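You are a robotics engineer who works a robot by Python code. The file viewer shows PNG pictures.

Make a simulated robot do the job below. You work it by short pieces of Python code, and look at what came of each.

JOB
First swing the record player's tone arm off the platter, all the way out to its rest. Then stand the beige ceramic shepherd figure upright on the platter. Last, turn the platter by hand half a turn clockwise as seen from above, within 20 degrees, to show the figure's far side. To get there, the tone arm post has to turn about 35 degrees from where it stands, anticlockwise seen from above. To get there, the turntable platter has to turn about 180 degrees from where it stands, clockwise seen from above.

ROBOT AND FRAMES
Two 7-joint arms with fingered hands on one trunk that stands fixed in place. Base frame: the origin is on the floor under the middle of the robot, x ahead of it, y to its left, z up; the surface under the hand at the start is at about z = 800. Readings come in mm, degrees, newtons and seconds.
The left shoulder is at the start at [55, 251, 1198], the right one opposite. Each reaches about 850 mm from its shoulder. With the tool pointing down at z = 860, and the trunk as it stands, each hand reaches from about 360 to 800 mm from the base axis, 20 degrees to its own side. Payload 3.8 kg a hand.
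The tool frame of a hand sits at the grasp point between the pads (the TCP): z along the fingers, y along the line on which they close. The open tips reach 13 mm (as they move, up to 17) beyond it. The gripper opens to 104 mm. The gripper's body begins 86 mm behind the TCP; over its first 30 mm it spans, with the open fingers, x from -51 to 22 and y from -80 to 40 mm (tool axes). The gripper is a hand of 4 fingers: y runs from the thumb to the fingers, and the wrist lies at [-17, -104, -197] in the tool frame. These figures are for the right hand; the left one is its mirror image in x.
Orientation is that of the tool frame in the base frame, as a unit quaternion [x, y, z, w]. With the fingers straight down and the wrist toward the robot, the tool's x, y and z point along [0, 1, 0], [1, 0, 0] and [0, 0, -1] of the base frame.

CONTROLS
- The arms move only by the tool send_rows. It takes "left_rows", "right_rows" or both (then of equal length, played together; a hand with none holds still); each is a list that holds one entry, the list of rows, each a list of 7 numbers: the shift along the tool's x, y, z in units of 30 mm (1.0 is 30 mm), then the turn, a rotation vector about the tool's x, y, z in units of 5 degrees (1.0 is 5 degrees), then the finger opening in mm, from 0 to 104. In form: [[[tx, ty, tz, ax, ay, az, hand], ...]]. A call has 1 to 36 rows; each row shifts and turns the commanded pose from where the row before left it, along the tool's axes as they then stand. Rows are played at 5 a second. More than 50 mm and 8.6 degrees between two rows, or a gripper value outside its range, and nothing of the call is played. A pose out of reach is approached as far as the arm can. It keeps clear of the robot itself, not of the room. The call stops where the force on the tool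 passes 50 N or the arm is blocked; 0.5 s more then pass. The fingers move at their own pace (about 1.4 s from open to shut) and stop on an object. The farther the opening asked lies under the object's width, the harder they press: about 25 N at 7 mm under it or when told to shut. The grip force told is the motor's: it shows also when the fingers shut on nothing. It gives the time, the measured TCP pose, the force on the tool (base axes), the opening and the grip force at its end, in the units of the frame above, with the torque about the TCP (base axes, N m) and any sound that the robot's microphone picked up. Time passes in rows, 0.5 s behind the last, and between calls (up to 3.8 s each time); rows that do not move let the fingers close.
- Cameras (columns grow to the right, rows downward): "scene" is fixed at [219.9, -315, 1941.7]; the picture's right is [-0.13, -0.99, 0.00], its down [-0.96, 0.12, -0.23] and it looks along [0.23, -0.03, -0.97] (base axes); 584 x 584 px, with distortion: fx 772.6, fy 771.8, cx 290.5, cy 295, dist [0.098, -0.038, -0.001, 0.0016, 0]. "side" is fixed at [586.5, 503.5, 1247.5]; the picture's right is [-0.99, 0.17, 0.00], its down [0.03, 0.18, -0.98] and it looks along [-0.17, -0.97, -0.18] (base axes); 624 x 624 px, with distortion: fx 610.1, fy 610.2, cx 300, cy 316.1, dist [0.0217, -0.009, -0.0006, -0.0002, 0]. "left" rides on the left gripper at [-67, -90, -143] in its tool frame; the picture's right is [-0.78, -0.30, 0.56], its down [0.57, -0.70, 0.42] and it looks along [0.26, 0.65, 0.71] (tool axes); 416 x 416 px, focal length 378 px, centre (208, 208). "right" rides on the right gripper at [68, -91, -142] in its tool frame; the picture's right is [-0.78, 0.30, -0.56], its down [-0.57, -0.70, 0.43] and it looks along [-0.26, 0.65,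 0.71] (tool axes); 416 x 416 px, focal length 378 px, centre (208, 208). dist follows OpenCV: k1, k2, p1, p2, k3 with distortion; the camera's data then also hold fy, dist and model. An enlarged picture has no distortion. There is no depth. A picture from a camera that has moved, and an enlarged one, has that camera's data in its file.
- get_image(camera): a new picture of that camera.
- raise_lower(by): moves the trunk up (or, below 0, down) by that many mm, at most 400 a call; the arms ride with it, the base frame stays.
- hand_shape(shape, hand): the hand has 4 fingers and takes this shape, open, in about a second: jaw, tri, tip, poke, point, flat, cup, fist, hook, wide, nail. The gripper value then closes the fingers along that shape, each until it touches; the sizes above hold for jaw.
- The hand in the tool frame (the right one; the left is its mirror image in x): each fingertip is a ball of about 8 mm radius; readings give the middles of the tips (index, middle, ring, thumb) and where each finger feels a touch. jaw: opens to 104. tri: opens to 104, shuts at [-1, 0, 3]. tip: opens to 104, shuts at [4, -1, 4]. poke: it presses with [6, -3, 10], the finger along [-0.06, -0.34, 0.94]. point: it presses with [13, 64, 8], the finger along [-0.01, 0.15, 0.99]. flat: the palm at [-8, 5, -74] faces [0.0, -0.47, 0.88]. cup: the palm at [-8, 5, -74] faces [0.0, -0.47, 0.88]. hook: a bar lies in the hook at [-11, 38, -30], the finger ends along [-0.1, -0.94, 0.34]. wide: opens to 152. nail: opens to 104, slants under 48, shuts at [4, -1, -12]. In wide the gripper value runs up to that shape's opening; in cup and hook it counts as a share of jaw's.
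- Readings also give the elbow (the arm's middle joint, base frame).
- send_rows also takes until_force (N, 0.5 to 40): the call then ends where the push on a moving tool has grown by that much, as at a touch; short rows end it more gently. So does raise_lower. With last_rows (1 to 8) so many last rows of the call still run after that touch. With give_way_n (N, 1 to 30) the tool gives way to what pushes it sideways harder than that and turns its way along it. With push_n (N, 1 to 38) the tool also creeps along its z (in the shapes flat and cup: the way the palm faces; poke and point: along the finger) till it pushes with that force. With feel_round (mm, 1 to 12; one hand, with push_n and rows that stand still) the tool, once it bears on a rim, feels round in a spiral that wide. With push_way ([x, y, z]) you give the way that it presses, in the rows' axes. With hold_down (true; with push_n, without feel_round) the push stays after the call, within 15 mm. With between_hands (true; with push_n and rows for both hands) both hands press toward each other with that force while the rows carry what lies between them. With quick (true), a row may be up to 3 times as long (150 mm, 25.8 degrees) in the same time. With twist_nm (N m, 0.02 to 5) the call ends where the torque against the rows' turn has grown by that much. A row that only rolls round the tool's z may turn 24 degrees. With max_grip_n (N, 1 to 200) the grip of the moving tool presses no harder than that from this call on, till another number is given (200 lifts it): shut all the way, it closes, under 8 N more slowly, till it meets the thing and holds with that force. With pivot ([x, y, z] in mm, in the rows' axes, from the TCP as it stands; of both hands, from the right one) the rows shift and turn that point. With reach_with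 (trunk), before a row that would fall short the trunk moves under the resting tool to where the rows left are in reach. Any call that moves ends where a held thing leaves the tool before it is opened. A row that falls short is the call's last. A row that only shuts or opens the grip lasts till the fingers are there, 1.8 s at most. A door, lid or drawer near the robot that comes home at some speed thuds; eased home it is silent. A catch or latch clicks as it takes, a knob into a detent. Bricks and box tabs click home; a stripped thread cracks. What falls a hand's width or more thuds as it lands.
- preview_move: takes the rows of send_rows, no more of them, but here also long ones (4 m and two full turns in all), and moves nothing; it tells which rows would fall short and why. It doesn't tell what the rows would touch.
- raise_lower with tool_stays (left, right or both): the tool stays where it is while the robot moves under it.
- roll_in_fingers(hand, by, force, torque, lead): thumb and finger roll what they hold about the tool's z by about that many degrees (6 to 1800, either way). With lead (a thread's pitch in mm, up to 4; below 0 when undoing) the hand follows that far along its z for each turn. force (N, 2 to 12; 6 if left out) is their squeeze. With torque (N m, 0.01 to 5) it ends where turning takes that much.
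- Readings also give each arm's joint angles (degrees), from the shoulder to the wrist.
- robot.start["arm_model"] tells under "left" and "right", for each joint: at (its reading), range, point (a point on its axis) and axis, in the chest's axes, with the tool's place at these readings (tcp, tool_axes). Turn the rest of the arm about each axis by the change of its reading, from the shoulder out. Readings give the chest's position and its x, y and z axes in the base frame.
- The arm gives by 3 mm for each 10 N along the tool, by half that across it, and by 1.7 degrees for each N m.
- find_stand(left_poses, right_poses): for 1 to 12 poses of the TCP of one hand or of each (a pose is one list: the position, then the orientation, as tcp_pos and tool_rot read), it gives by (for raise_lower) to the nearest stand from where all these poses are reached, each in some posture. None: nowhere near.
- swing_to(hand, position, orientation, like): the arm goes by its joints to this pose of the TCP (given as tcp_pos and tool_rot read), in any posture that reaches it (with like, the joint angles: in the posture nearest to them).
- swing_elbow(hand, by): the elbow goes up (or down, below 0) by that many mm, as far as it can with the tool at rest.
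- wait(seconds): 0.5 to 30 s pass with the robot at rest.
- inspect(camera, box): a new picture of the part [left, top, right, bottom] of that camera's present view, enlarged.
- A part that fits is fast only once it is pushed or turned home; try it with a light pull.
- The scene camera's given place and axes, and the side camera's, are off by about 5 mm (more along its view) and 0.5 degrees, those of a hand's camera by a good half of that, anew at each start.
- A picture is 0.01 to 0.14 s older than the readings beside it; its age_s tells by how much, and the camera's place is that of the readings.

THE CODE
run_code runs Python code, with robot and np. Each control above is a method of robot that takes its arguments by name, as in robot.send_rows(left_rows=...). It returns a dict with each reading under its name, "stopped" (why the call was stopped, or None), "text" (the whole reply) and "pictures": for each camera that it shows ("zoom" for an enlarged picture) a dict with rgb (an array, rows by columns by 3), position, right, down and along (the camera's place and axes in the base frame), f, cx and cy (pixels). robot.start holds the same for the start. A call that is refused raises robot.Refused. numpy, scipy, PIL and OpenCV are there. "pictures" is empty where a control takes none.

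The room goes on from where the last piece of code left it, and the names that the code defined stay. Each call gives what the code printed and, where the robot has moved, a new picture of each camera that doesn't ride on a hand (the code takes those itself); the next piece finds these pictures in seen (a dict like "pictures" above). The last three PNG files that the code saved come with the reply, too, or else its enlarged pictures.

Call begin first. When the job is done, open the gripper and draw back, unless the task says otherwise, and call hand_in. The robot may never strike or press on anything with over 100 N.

Request:
begin()

```text
The code runs in /workdir/runs/start0.
time_s: 0.0
left_tcp_pos: [531.2, -79.3, 1286.2]
left_tool_rot: [0.707, 0.707, 0.001, 0.0]
left_contact_force: [-0.2, -0.9, 0.0]
left_wrist_torque: [0.01, 0.0, -0.02]
left_width: 103.5
left_gripper_force: 0.0
left_shape: jaw
left_fingertips: [[-11.6, 58.4, 3.0], [10.6, 60.7, 4.2], [34.9, 59.3, -0.4], [-0.3, -59.7, 0.9]]
left_joint angles: [128.2, -3.1, -82.9, 62.9, -96.8, 94.4, -114.3]
left_elbow: [322.3, 206.1, 1377.8]
right_tcp_pos: [362.6, -497.7, 1127.5]
right_tool_rot: [0.707, 0.707, 0.001, 0.0]
right_contact_force: [-0.2, -0.1, -0.1]
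right_wrist_torque: [0.01, -0.05, 0.01]
right_width: 104.0
right_gripper_force: 0.2
right_shape: jaw
right_fingertips: [[11.9, 59.2, 1.9], [-11.3, 59.3, 4.1], [-35.2, 58.8, 0.0], [1.0, -59.4, 1.3]]
right_joint angles: [-6.8, 71.7, 54.1, 122.0, 81.5, -99.4, 16.6]
right_elbow: [57.9, -566.4, 1117.3]
trunk travel left (down, up): [-350.0, 406.0]
chest position: [32.6, -7.9, 1200.1]
chest axes: [[0.996, 0.0006, -0.0899], [0.0, 1.0, 0.0069], [0.0899, -0.0069, 0.9959]]
at 0 s; pictures: scene, side
```

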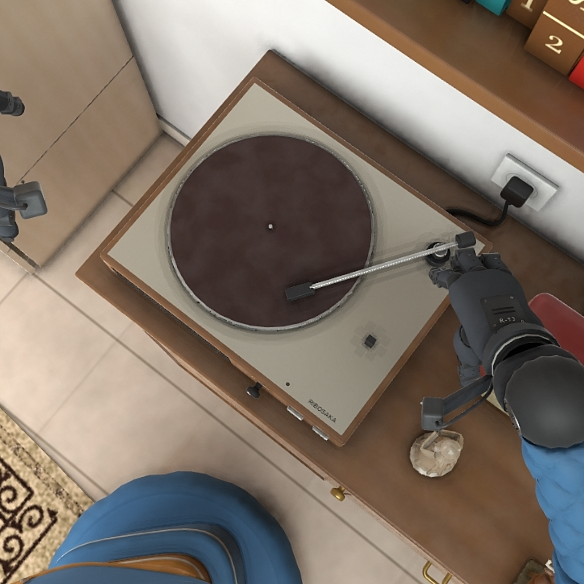

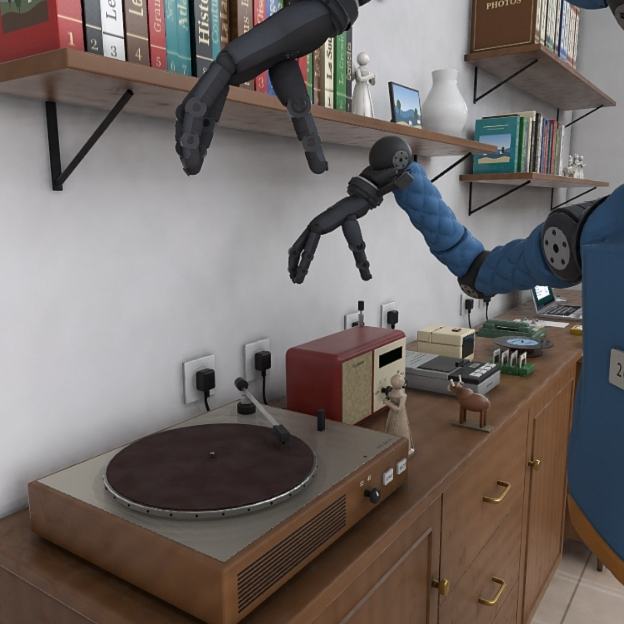

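```python
import json
print(robot.start.keys())
print(robot.start['arm_model'])
for k,v in robot.start['pictures'].items():
    print(k,{a:b for a,b in v.items() if a!='rgb'})
from PIL import Image
def save(p,name,scale=1):
    im=Image.fromarray(np.asarray(p['rgb']).astype(np.uint8))
    if scale!=1: im=im.resize((int(im.width*scale),int(im.height*scale)),Image.LANCZOS)
    im.save(name)
r=robot.inspect(camera='side',box=[340,350,460,470]); z1=r['pictures']['zoom']; save(z1,'a.png')
print({a:b for a,b in z1.items() if a!='rgb'}, z1['rgb'].shape)
r=robot.inspect(camera='side',box=[215,355,345,485]); z2=r['pictures']['zoom']; save(z2,'b.png')
r=robot.inspect(camera='scene',box=[270,200,490,420]); z3=r['pictures']['zoom']; save(z3,'c.png')
```

```text
dict_keys(['stopped', 'text', 'time_s', 'left_tcp_pos', 'left_tool_rot', 'left_contact_force', 'left_wrist_torque', 'left_width', 'left_gripper_force', 'left_shape', 'left_fingertips', 'left_joint angles', 'left_elbow', 'right_tcp_pos', 'right_tool_rot', 'right_contact_force', 'right_wrist_torque', 'right_width', 'right_gripper_force', 'right_shape', 'right_fingertips', 'right_joint angles', 'right_elbow', 'trunk travel left (down, up)', 'chest position', 'chest axes', 'pictures', 'arm_model'])
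{'left': {'at': [128.21, -3.06, -82.89, 62.91, -96.81, 94.44, -114.34], 'range': [[-66.0, 170.0], [-23.0, 147.0], [-147.0, 147.0], [2.0, 144.0], [-164.0, 164.0], [-115.0, 115.0], [-172.0, 172.0]], 'point': [[22.8, 189.9, -1.1], [22.9, 259.0, -1.6], [98.9, 254.2, 58.0], [272.8, 213.7, 199.2], [319.1, 139.6, 247.2], [370.2, -43.4, 316.9], [407.1, -43.9, 276.1]], 'axis': [[-0.0006, -1.0, 0.0069], [-0.6167, 0.0058, 0.7872], [-0.786, 0.0496, -0.6162], [0.6067, -0.1294, -0.7843], [-0.2524, 0.9043, -0.3444], [0.6765, 0.4193, 0.6053], [-0.6702, 0.01, 0.7421]], 'slides': [False, False, False, False, False, False, False], 'tcp': [491.6, -62.7, 130.6], 'tool_axes': [[0.0008, 0.9999, -0.0127], [0.9961, 0.0003, 0.0886], [0.0886, -0.0128, -0.996]]}, 'right': {'at': [-6.79, 71.72, 54.09, 121.99, 81.52, -99.39, 16.64], 'range': [[-66.0, 170.0], [-23.0, 147.0], [-147.0, 147.0], [2.0, 144.0], [-164.0, 164.0], [-115.0, 115.0], [-172.0, 172.0]], 'point': [[22.6, -173.3, 1.4], [22.6, -242.3, 1.9], [18.9, -334.4, -27.6], [30.1, -556.5, -75.9], [96.2, -556.5, -1.2], [216.1, -497.3, 150.7], [253.0, -497.8, 109.9]], 'axis': [[-0.0006, -1.0, 0.0069], [-0.9927, 0.0015, 0.1206], [-0.0384, -0.9516, -0.3049], [-0.737, -0.179, 0.6517], [0.5926, 0.2924, 0.7505], [0.2127, -0.9555, 0.2043], [0.6698, -0.0097, -0.7425]], 'slides': [False, False, False, False, False, False, False], 'tcp': [337.5, -482.9, -36.1], 'tool_axes': [[0.0, 0.9999, -0.0131], [0.9961, 0.0012, 0.0881], [0.0881, -0.013, -0.996]]}}
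scene {'position': array([ 219.9, -315. , 1941.7]), 'right': array([-0.1278, -0.9918,  0.    ]), 'down': array([-0.9642,  0.1242, -0.2341]), 'along': array([ 0.2322, -0.0299, -0.9722]), 'f': 772.6, 'cx': 290.5, 'cy': 295.0, 'fy': 771.8, 'dist': array([ 0.098 , -0.038 , -0.001 ,  0.0016,  0.    ]), 'model': 'radial', 'age_s': 0.045}
right {'position': array([ 273.7, -430.5, 1270. ]), 'right': array([ 0.2972, -0.7753,  0.5575]), 'down': array([-0.7011, -0.5735, -0.4238]), 'along': array([ 0.6482, -0.2648, -0.7139]), 'f': 377.6, 'cx': 208.0, 'cy': 208.0, 'age_s': 0.041}
left {'position': array([ 439.4, -146.9, 1429.4]), 'right': array([-0.296 , -0.7746, -0.5589]), 'down': array([-0.7009,  0.5736, -0.4237]), 'along': array([ 0.6489,  0.2663, -0.7129]), 'f': 377.6, 'cx': 208.0, 'cy': 208.0, 'age_s': 0.034}
side {'position': array([ 586.5,  503.5, 1247.5]), 'right': array([-0.9856,  0.1693,  0.    ]), 'down': array([ 0.0302,  0.1759, -0.9839]), 'along': array([-0.1666, -0.9697, -0.1785]), 'f': 610.1, 'cx': 300.0, 'cy': 316.1, 'fy': 610.2, 'dist': array([ 0.0217, -0.009 , -0.0006, -0.0002,  0.    ]), 'model': 'radial', 'age_s': 0.037}
{'position': array([ 586.5,  503.5, 1247.5]), 'right': array([-0.9856,  0.1693,  0.    ]), 'down': array([ 0.0302,  0.1759, -0.9839]), 'along': array([-0.1666, -0.9697, -0.1785]), 'f': 3176.0, 'cx': -208.0, 'cy': -176.3, 'age_s': 0.037} (624, 624, 3)
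at 0 s; pictures: a.png, b.png, c.png
```

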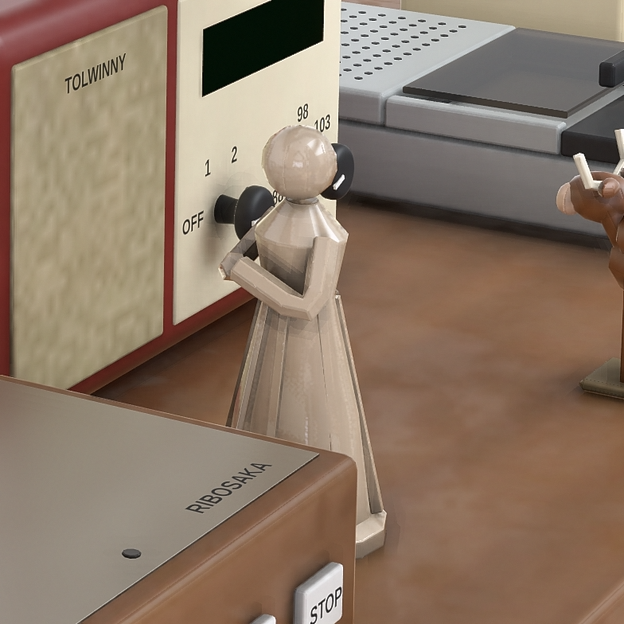

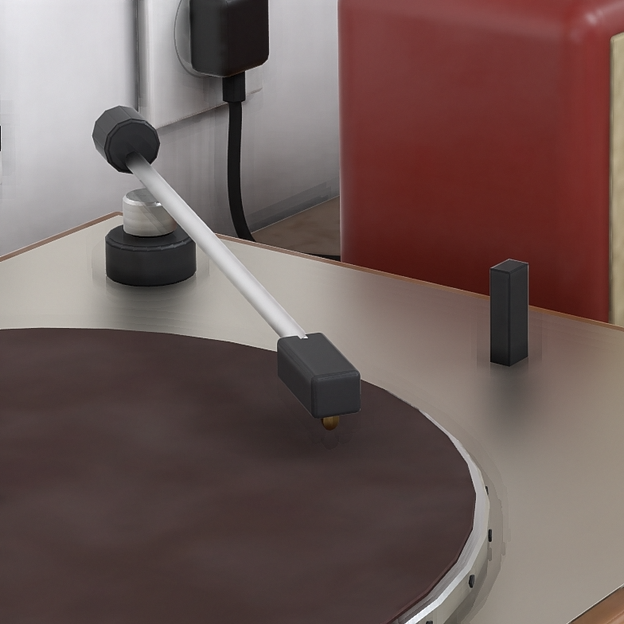

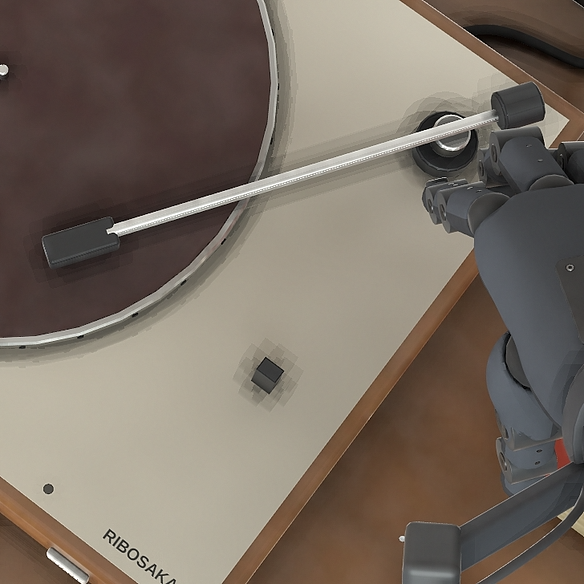

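```python
import cv2
from scipy.spatial.transform import Rotation as Rot
np.set_printoptions(precision=1,suppress=True)
def ray(p,u,v):
    f=p['f'];fy=p.get('fy',f)
    if 'dist' in p and p['dist'] is not None:
        K=np.array([[f,0,p['cx']],[0,fy,p['cy']],[0,0,1]])
        x,y=cv2.undistortPoints(np.array([[[u,v]]],float),K,np.array(p['dist'],float))[0,0]
    else:
        x,y=(u-p['cx'])/f,(v-p['cy'])/fy
    d=np.array(p['right'])*x+np.array(p['down'])*y+np.array(p['along'])
    return np.array(p['position'],float),d/np.linalg.norm(d)
def proj(p,X):
    d=np.array(X,float)-p['position']
    x,y,z=d@p['right'],d@p['down'],d@p['along']
    x/=z;y/=z
    if 'dist' in p and p['dist'] is not None:
        k1,k2,p1,p2,k3=p['dist'];r2=x*x+y*y;c=1+k1*r2+k2*r2*r2+k3*r2**3
        x,y=x*c+2*p1*x*y+p2*(r2+2*x*x),y*c+p1*(r2+2*y*y)+2*p2*x*y
    return np.array([p['f']*x+p['cx'],p.get('fy',p['f'])*y+p['cy']])
def tri(*obs):
    A=np.zeros((3,3));b=np.zeros(3);rs=[]
    for p,u,v in obs:
        o,d=ray(p,u,v);M=np.eye(3)-np.outer(d,d);A+=M;b+=M@o;rs.append((o,M))
    X=np.linalg.solve(A,b)
    return X,[round(float(np.linalg.norm(M@(X-o))),1) for o,M in rs]
def onz(p,u,v,z):
    o,d=ray(p,u,v);return o+d*(z-o[2])/d[2]
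S0=robot.start['pictures']['scene'];D0=robot.start['pictures']['side']
print('spindle',tri((S0,270.5,226.5),(D0,212,454)))
print('rest top',tri((z3,268,374),(z2,510,263)))
print('post top',tri((z3,453,133),(z2,147,197)))
print('head top ctr',tri((z3,80,240),(z2,318,352)))
print('counterweight',tri((z3,518,105),(z2,126,139)))
r=robot.inspect(camera='scene',box=[395,410,485,500]); z4=r['pictures']['zoom']; save(z4,'a.png')
r=robot.inspect(camera='side',box=[320,35,420,135]); z5=r['pictures']['zoom']; save(z5,'b.png')
R0=robot.start['pictures']['right'];L0=robot.start['pictures']['left']
Image.fromarray(np.hstack([L0['rgb'],R0['rgb']])).resize((1664,832),Image.LANCZOS).save('c.png')
```

```text
spindle (array([ 571.6, -331.6,  897.2]), [0.7, 0.7])
rest top (array([ 388.1, -445.1,  914. ]), [0.4, 0.4])
post top (array([ 503.9, -561.9,  907.2]), [0.3, 0.3])
head top ctr (array([ 467.9, -359.2,  918.9]), [1.1, 1.1])
counterweight (array([ 509.9, -594.6,  920.9]), [1.2, 1.2])
at 0 s; pictures: a.png, b.png, c.png
```

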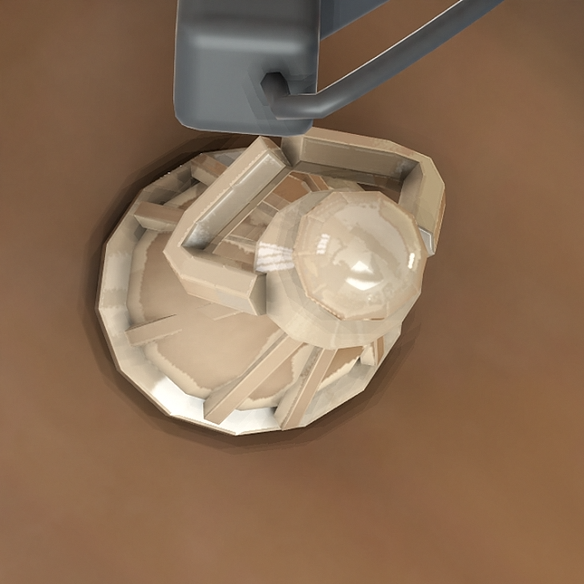

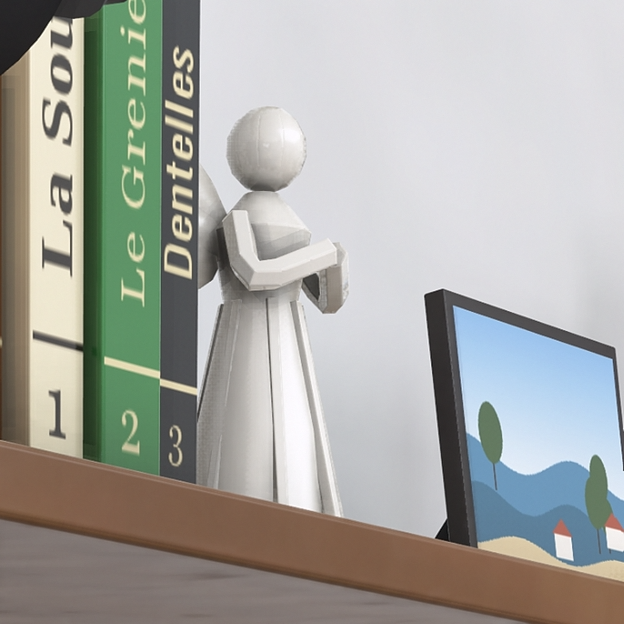

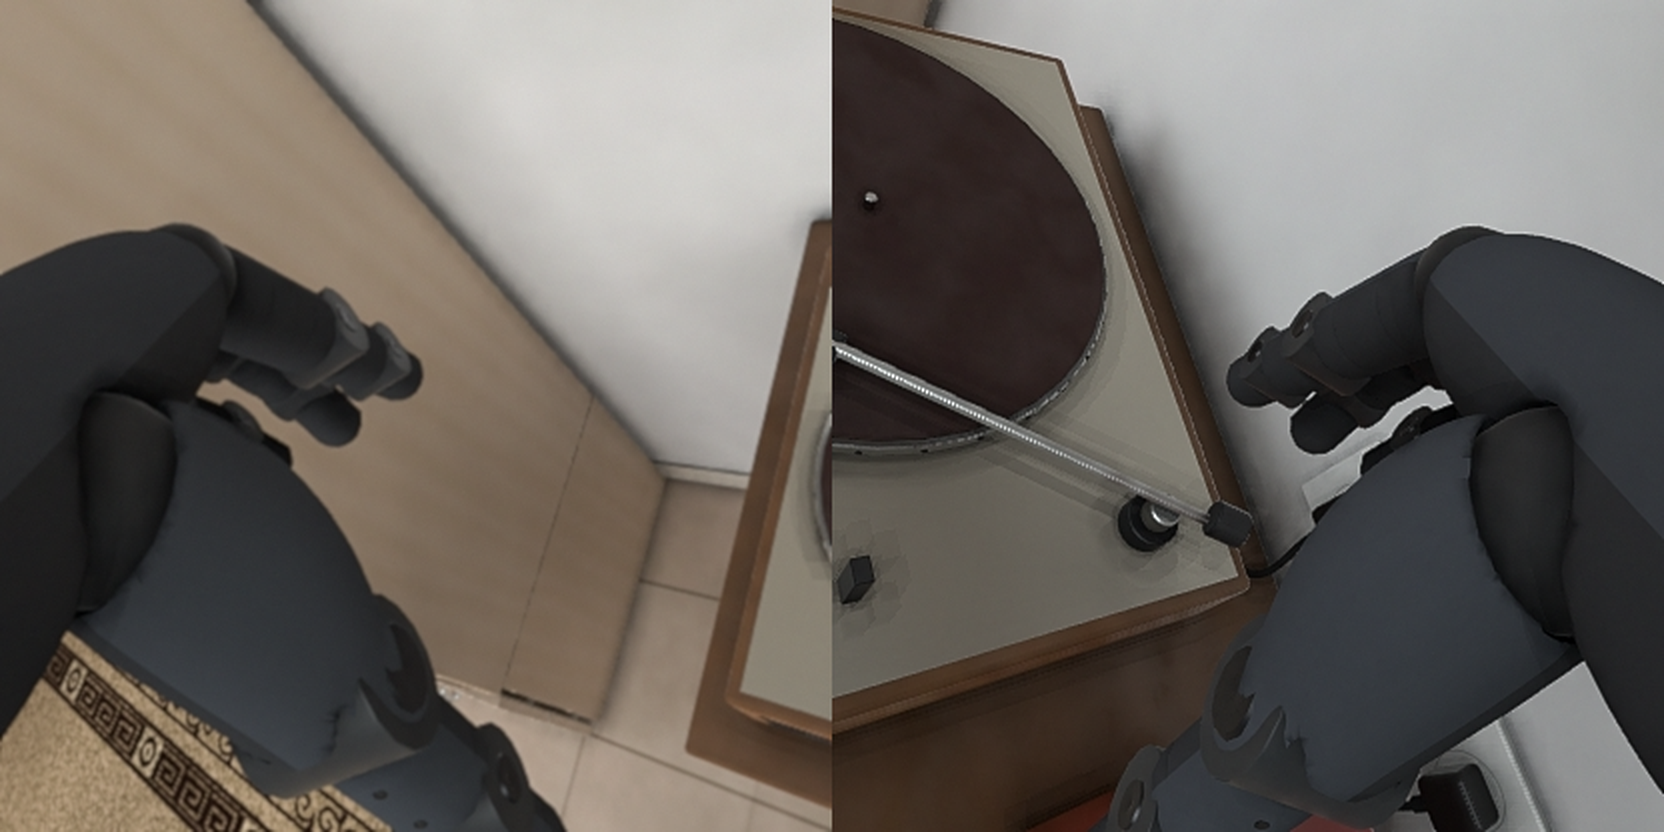

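```python
print('fig head',tri((z4,358,255),(z1,300,162)))
print('fig hands',tri((z4,275,145),(z1,226,268)))
print('fig l elbow',tri((z4,178,255),(z1,312,310)))
print('fig l shoulder',tri((z4,258,290),(z1,330,240)))
print('spindle',tri((S0,270.5,226.5),(D0,212,454),(R0,(871-832)/2,198/2)))
print('post',tri((z3,453,133),(z2,147,197),(R0,(1163-832)/2,514/2)))
print('rest',tri((z3,268,374),(z2,510,263),(R0,(862-832)/2,568/2)))
print('cw',tri((z3,518,105),(z2,126,139),(R0,(1228-832)/2,523/2)))
print('plinth corners', tri((S0,254,82),(D0,37,481),(R0,(1056-832)/2,63/2)), tri((S0,107,255),(D0,226,561)), tri((S0,338,435),(z1,319,454)))
r=robot.inspect(camera='scene',box=[155,115,390,350]); z6=r['pictures']['zoom']; save(z6,'a.png',1.5)
r=robot.inspect(camera='side',box=[90,360,330,600]); z7=r['pictures']['zoom']; save(z7,'b.png',1.5)
r=robot.inspect(camera='side',box=[225,380,345,500]); z8=r['pictures']['zoom']; save(z8,'c.png',1.5)
```

```text
fig head (array([ 232.7, -520.5,  933.9]), [1.9, 1.9])
fig hands (array([ 258.5, -515.5,  898.2]), [0.3, 0.3])
fig l elbow (array([ 237.3, -492.7,  889.7]), [2.7, 2.7])
fig l shoulder (array([ 227.9, -503.8,  910.7]), [2.9, 2.9])
spindle (array([ 569.5, -320.4,  904.2]), [11.2, 2.8, 10.7])
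post (array([ 503.5, -551.1,  909.2]), [10.1, 1.5, 10.8])
rest (array([ 388.7, -434.8,  918.7]), [9.8, 1.7, 9.5])
cw (array([ 510.7, -584. ,  923.6]), [9.9, 1.2, 10.0])
plinth corners (array([ 805.1, -323.3,  881.6]), [11.9, 2.3, 11.0]) (array([564.9, -94.8, 875.8]), [1.4, 1.4]) (array([ 270.5, -385.6,  881.4]), [1.8, 1.8])
at 0 s; pictures: a.png, b.png, c.png
```

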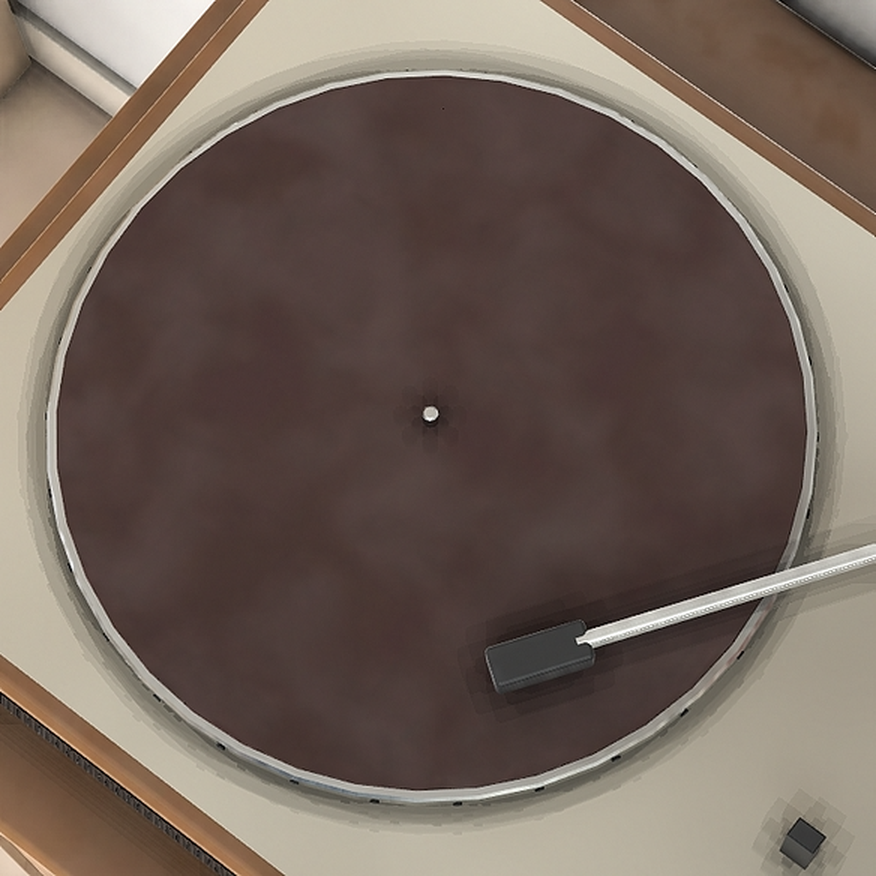

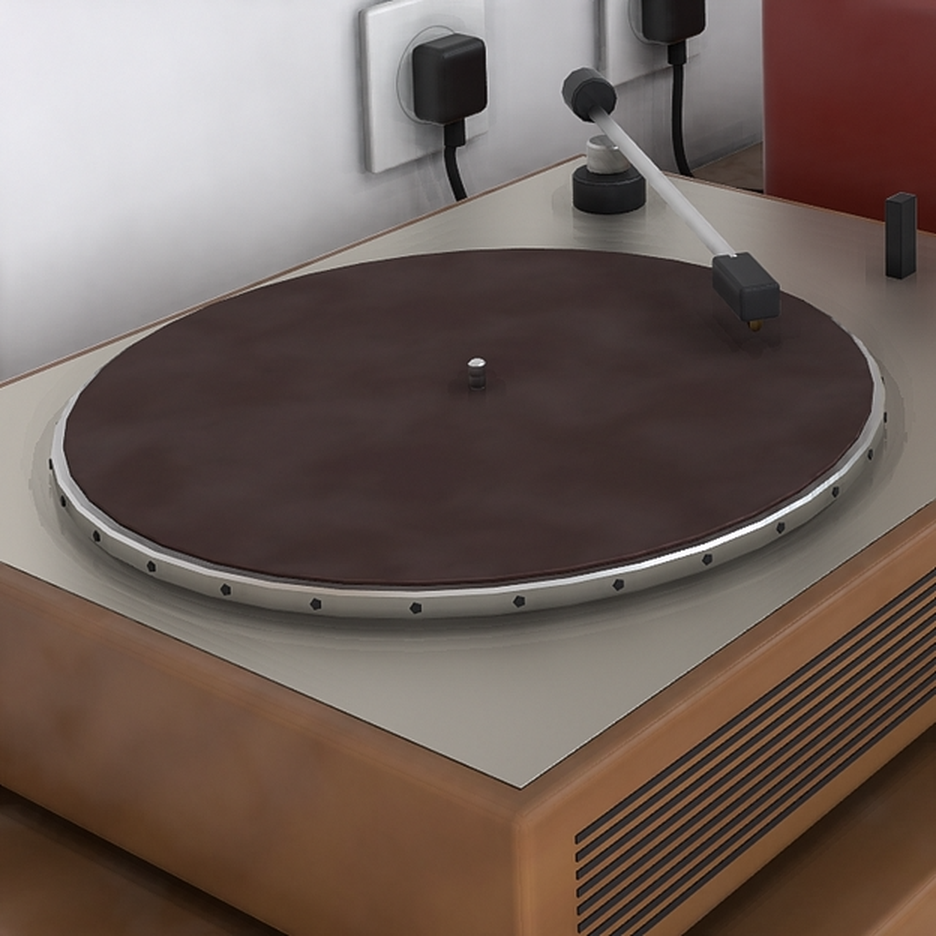

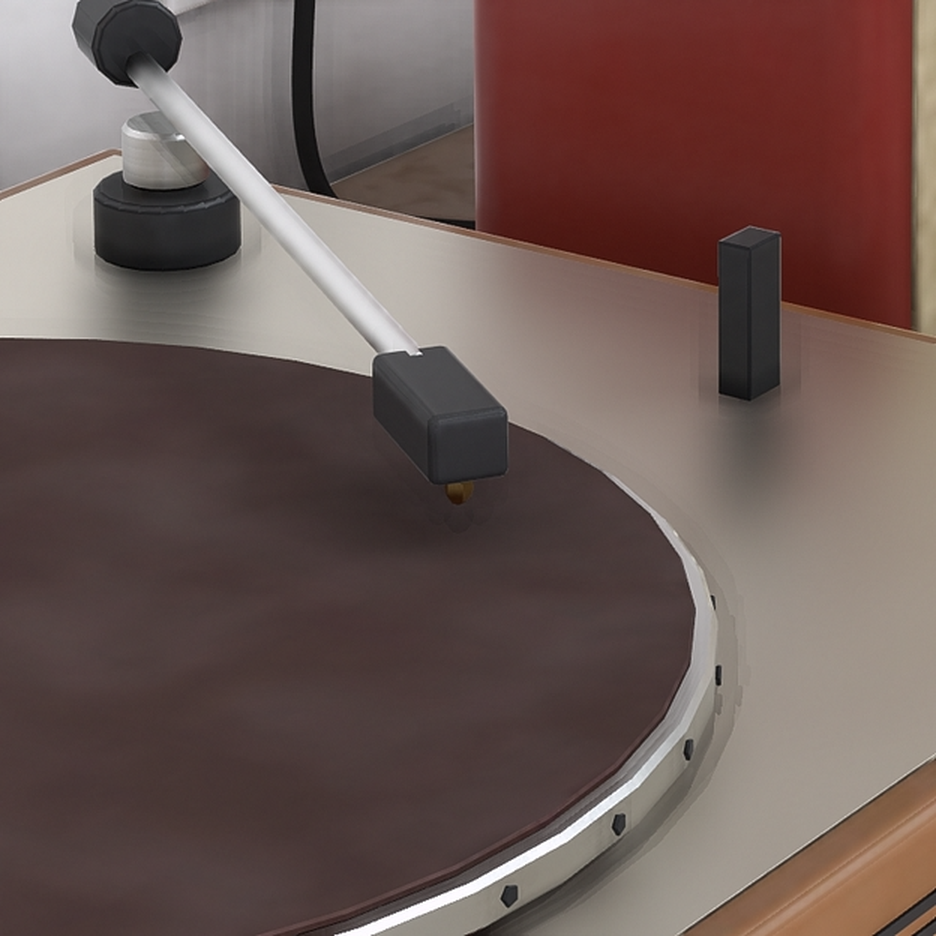

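```python
def plane(p,a,b):
    o,d1=ray(p,*a);_,d2=ray(p,*b);n=np.cross(d1,d2);n/=np.linalg.norm(n);return o,n
o,n=plane(S0,(325,0),(584,186))
for uv in [(70,66),(495,155),(70,50)]:
    oo,d=ray(D0,*uv);t=((o-oo)@n)/(d@n);X=oo+t*d;print('shelf',X, X@np.array([.703,-.711,0]))
print('socket',tri((S0,517,190),(D0,205,378)))
st={'right':None,'left':None}
def pose(r,h):
    return np.array(r[h+'_tcp_pos'],float),Rot.from_quat(r[h+'_tool_rot'])
last=robot.start
def tips(r,h):
    p,R=pose(r,h);return p+R.apply(np.array(r[h+'_fingertips']))
for h in ['left','right']:
    for T in tips(last,h): print(h,T,proj(S0,T),proj(D0,T))
r=robot.inspect(camera='side',box=[275,190,385,300]); z9=r['pictures']['zoom']
r=robot.inspect(camera='side',box=[165,40,345,220]); z10=r['pictures']['zoom']
r=robot.inspect(camera='scene',box=[410,230,530,400]); z11=r['pictures']['zoom']
def mark(p,pts,rad=8,col=(0,255,0)):
    im=np.ascontiguousarray(p['rgb']).copy()
    for X in pts:
        u,v=proj(p,X);dist=(np.array(X)-p['position'])@p['along']
        cv2.circle(im,(int(round(u*16)),int(round(v*16))),int(max(rad*p['f']/dist,1)*16),col,1,cv2.LINE_AA,4)
    return im
Image.fromarray(mark(z9,tips(last,'right'))).save('a.png')
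Image.fromarray(mark(z10,tips(last,'left'))).save('b.png')
Image.fromarray(mark(z11,tips(last,'right'))).save('c.png')
```

```text
shelf [ 717.9 -259.6 1400.9] 689.3034074257539
shelf [ -282.1 -1207.3  1390.2] 660.0717009974959
shelf [ 715.2 -250.8 1415.8] 681.1204139644578
socket (array([ 575. , -680.9,  910.9]), [0.8, 0.8])
left [ 589.6  -90.9 1283.3] [ -3.8 104.4] [188.6 166.1]
left [ 591.9  -68.7 1282.1] [-28.2 105.2] [185.9 165.9]
left [ 590.5  -44.4 1286.7] [-57.8 106.9] [187.  158.5]
left [ 471.5  -79.6 1285.2] [-10.9 227.2] [315.5 164.7]
right [ 421.8 -485.8 1125.7] [422.2 272.2] [296.9 280.3]
right [ 421.9 -509.  1123.5] [443. 270.] [294.6 280. ]
right [ 421.4 -532.9 1127.5] [465.7 266.7] [292.6 276. ]
right [ 303.2 -496.7 1126.1] [451.7 378.5] [364.6 277.9]
at 0 s; pictures: a.png, b.png, c.png
```

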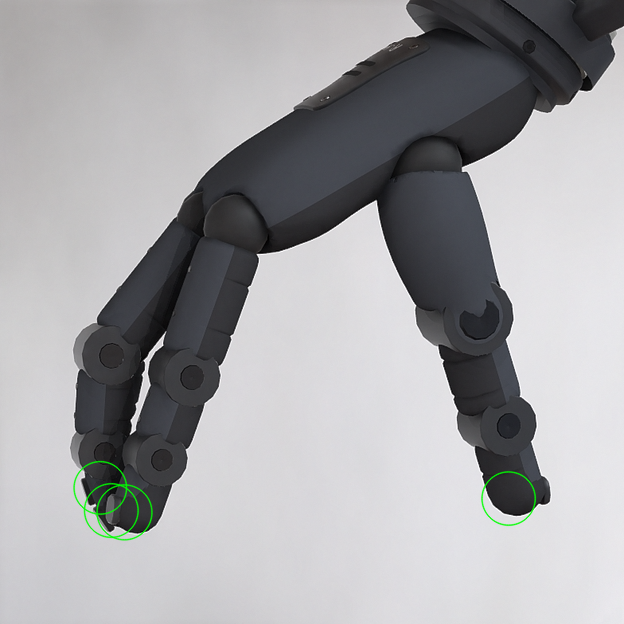

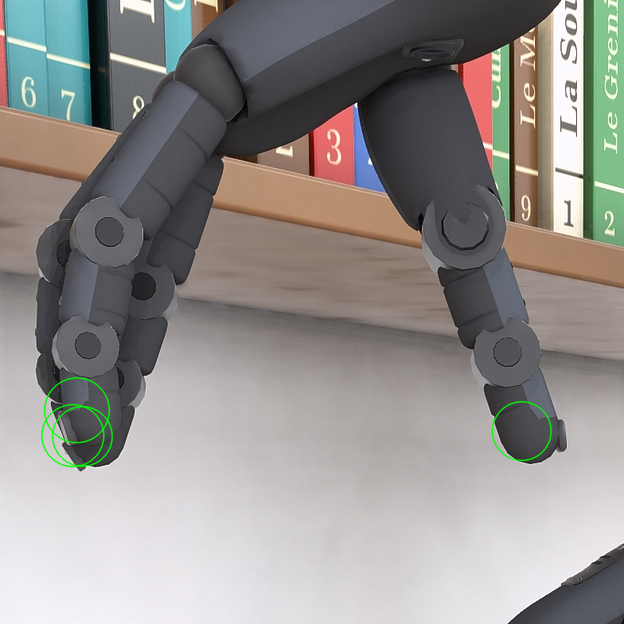

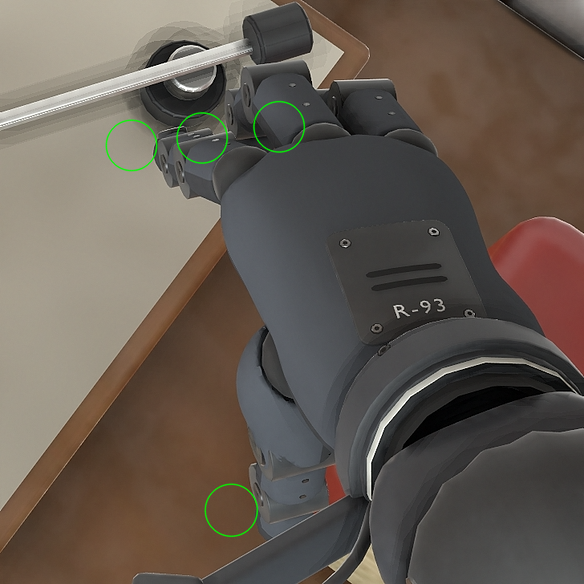

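```python
def Rdown(yaw):  # fingers down, tool y along heading yaw (deg)
    a=np.radians(yaw);y=np.array([np.cos(a),np.sin(a),0]);z=np.array([0,0,-1.]);return Rot.from_matrix(np.c_[np.cross(y,z),y,z])
def mkrows(p,R,way,w,step=25,astep=5):
    rows=[]
    for item in way:
        P,Q=item[0],item[1];ww=item[2] if len(item)>2 else w
        P=np.array(P,float);Q=R if Q is None else Q
        rv=(R.inv()*Q).as_rotvec();n=int(max(1,np.ceil(np.linalg.norm(P-p)/step-1e-6),np.ceil(np.degrees(np.linalg.norm(rv))/astep-1e-6)))
        dp=(P-p)/n;dr=Rot.from_rotvec(rv/n)
        for i in range(n):
            rows.append([float(x) for x in list(R.inv().apply(dp)/30)+list(np.degrees(rv/n)/5)+[ww]])
            R=R*dr;p=p+dp
    return rows
W={'right':104,'left':104}
def show(r,h='right'):
    p,R=pose(r,h)
    print(h,'t',r['time_s'],'stop',r['stopped'],'p',p,'q',np.round(R.as_quat(),3).tolist(),'F',r[h+'_contact_force'],'T',r[h+'_wrist_torque'],'w',r[h+'_width'],'g',r[h+'_gripper_force'],'j',r[h+'_joint angles'],'elb',r[h+'_elbow'])
    for k in r:
        if 'touch' in k or 'sound' in k or 'heard' in k: print('  ',k,r[k])
def go(h,way,w=None,step=25,astep=5,hold=0,preview=False,quiet=False,**kw):
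    global last
    if w is None: w=W[h]
    p,R=pose(last,h);rows=mkrows(p,R,way,w,step,astep)
    rows+=[[0,0,0,0,0,0,rows[-1][6]]]*hold
    if preview:
        r=robot.preview_move(**{h+'_rows':[rows]});print(r['text']);return r
    for i in range(0,len(rows),36):
        last=robot.send_rows(**{h+'_rows':[rows[i:i+36]]},**kw)
        if last['stopped']: break
    W[h]=rows[-1][6]
    if not quiet: show(last,h)
    return last
def cam(c): return robot.get_image(camera=c)['pictures'][c]
def zoom(c,box): return robot.inspect(camera=c,box=[int(b) for b in box])['pictures']['zoom']
def zat(c,X,half,ref=None):
    p=ref if ref is not None else (S0 if c=='scene' else D0 if c=='side' else cam(c))
    u,v=proj(p,X);n=p['rgb'].shape[0]
    u=min(max(u,half),n-half);v=min(max(v,half),n-half)
    return zoom(c,[u-half,v-half,u+half,v+half])
last=robot.hand_shape(shape='poke',hand='right');print(last['text'])
go('right',[([380,-400,1080],Rdown(0))],preview=True)
```

```text
time_s: 1.6
left_tcp_pos: [531.5, -79.3, 1286.9]
left_tool_rot: [0.707, 0.707, 0.001, 0.0]
left_contact_force: [0.2, -0.8, -1.0]
left_wrist_torque: [0.01, 0.0, 0.0]
left_width: 103.5
left_gripper_force: 0.2
left_shape: jaw
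left_fingertips: [[-11.6, 58.4, 3.0], [10.6, 60.7, 4.2], [34.9, 59.3, -0.4], [-0.3, -59.7, 0.9]]
left_joint angles: [128.2, -3.0, -82.9, 62.8, -96.9, 94.4, -114.5]
left_elbow: [322.3, 206.1, 1377.8]
right_tcp_pos: [364.1, -496.6, 1126.4]
right_tool_rot: [0.707, 0.707, 0.002, 0.0]
right_contact_force: [0.7, 0.5, -0.6]
right_wrist_torque: [-0.01, 0.0, 0.01]
right_width: 0.2
right_gripper_force: 0.1
right_shape: poke
right_fingertips: [[6.6, -2.0, 2.4], [-11.1, -2.7, -43.6], [-30.5, -7.1, -51.4], [17.7, 2.0, -33.8]]
right_joint angles: [-6.8, 71.8, 53.8, 122.1, 81.5, -99.1, 16.9]
right_elbow: [54.0, -563.8, 1120.3]
trunk travel left (down, up): [-350.0, 406.0]
chest position: [32.1, -8.3, 1200.0]
chest axes: [[0.9959, 0.0006, -0.0902], [0.0, 1.0, 0.0066], [0.0902, -0.0066, 0.9959]]
every row is in reach
right fingertips at the last pose, as now bent (base frame): [[378.0, -394.0, 1079.0], [377.0, -411.0, 1125.0], [373.0, -430.0, 1133.0], [382.0, -383.0, 1115.0]]
at 2 s; pictures: scene, side
```

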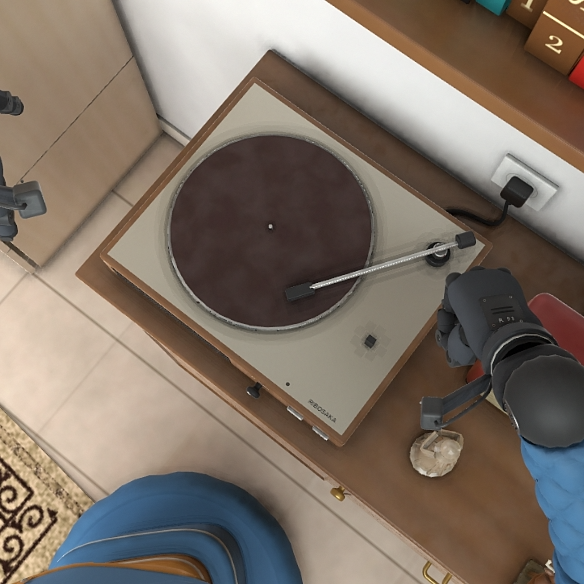

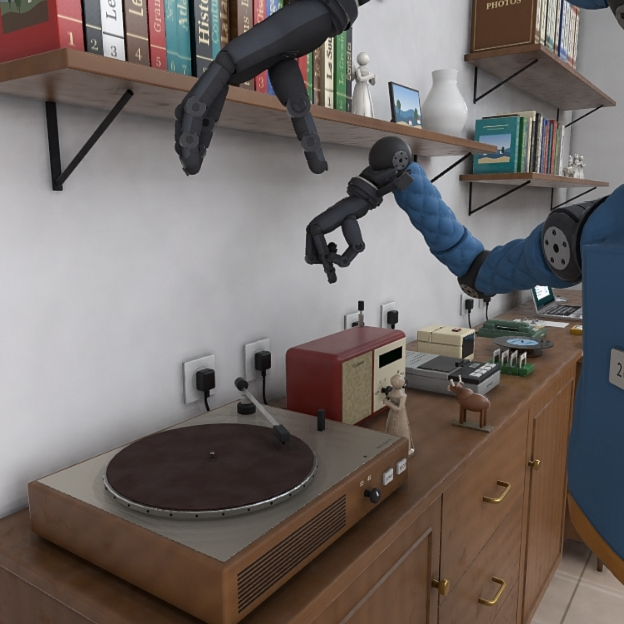

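```python
W['right']=0
go('right',[([420,-370,1060],Rdown(0))]);print(last['right_fingertips'])
H1=cam('right');save(H1,'a.png',2);T1=tips(last,'right')
zs1=zat('side',T1[0],50);Image.fromarray(mark(zs1,T1)).save('b.png')
zc1=zat('scene',T1[0],60);Image.fromarray(mark(zc1,T1)).save('c.png')
```

```text
right t 4.3 stop None p [ 419.4 -369.4 1059.1] q [0.707, 0.707, 0.0, -0.001] F [-0.2, -0.2, -0.2] T [0.01, -0.01, 0.05] w 0.2 g 0.0 j [-12.0, 94.5, 28.0, 133.6, 73.0, -69.6, 49.6] elb [91.9, -571.4, 1230.1]
[[7.1, 0.4, 3.2], [-10.8, -3.6, -46.2], [-29.5, -7.2, -53.2], [7.0, -4.3, -40.2]]
at 4 s; pictures: scene, side, a.png, b.png, c.png
```

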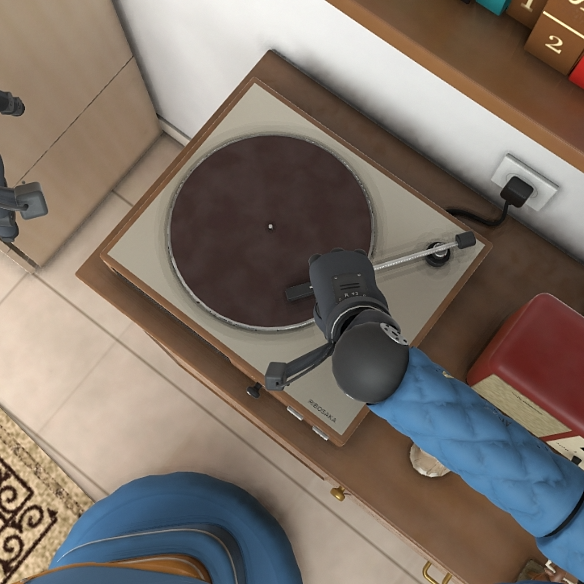

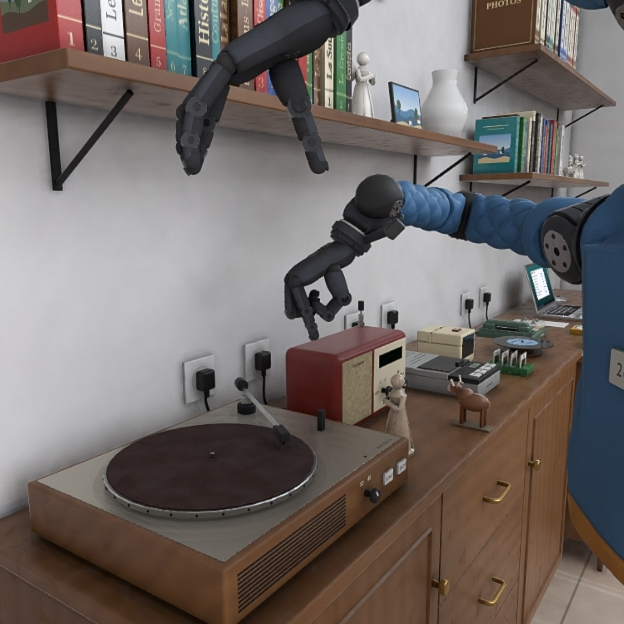

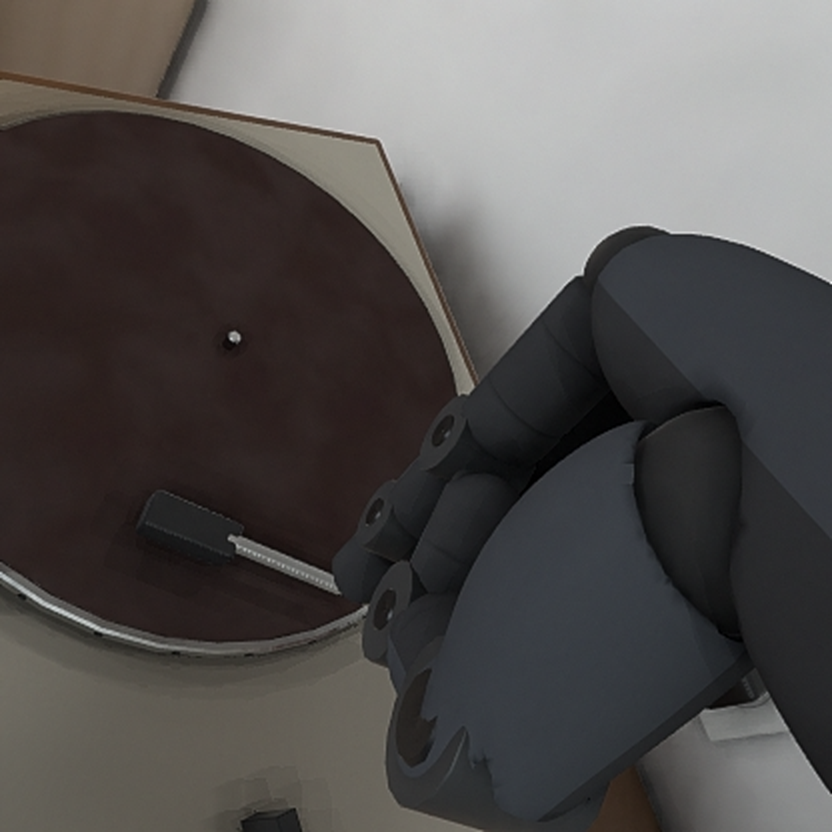

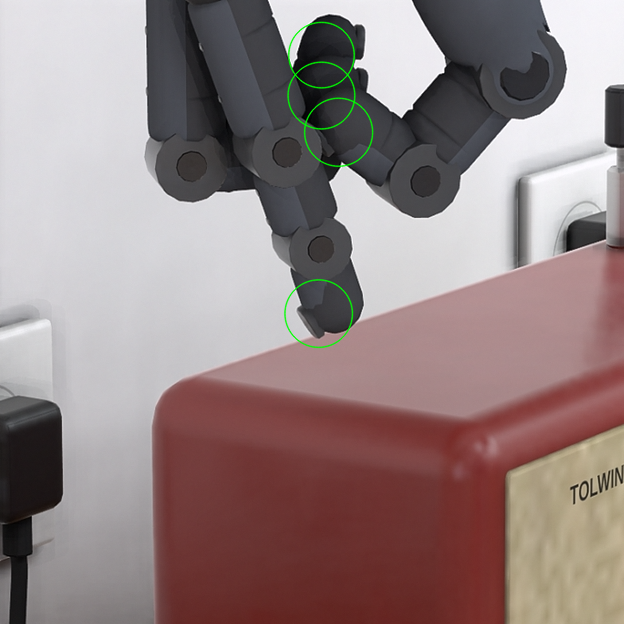

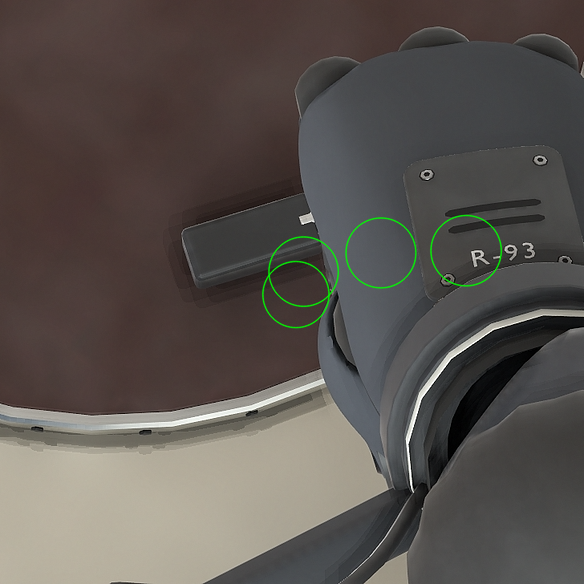

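```python
r1=last
go('right',[([430,-450,1010],Rdown(15))]);H2=cam('right');save(H2,'a.png',2);r2=last
go('right',[([520,-370,1010],Rdown(-45))]);H3=cam('right');save(H3,'b.png',2);r3=last
T3=tips(last,'right')
zs3=zat('side',T3[0],50);Image.fromarray(mark(zs3,T3)).save('c.png')
```

```text
right t 5.5 stop None p [ 433.8 -452.2 1010.5] q [0.608, 0.794, 0.0, 0.001] F [0.3, 0.4, 1.3] T [0.01, -0.01, 0.0] w 0.2 g 0.0 j [-13.9, 77.6, 30.0, 118.3, 79.3, -68.1, 7.5] elb [60.0, -570.9, 1136.9]
right t 9.1 stop None p [ 514.4 -367.5 1011.2] q [0.923, 0.385, 0.001, 0.0] F [-1.0, 0.6, -0.7] T [0.01, -0.01, 0.03] w 0.2 g 0.1 j [-39.6, 132.1, 33.3, 116.0, 69.5, -69.5, 110.2] elb [232.6, -479.2, 1341.8]
at 9 s; pictures: scene, side, a.png, b.png, c.png
```

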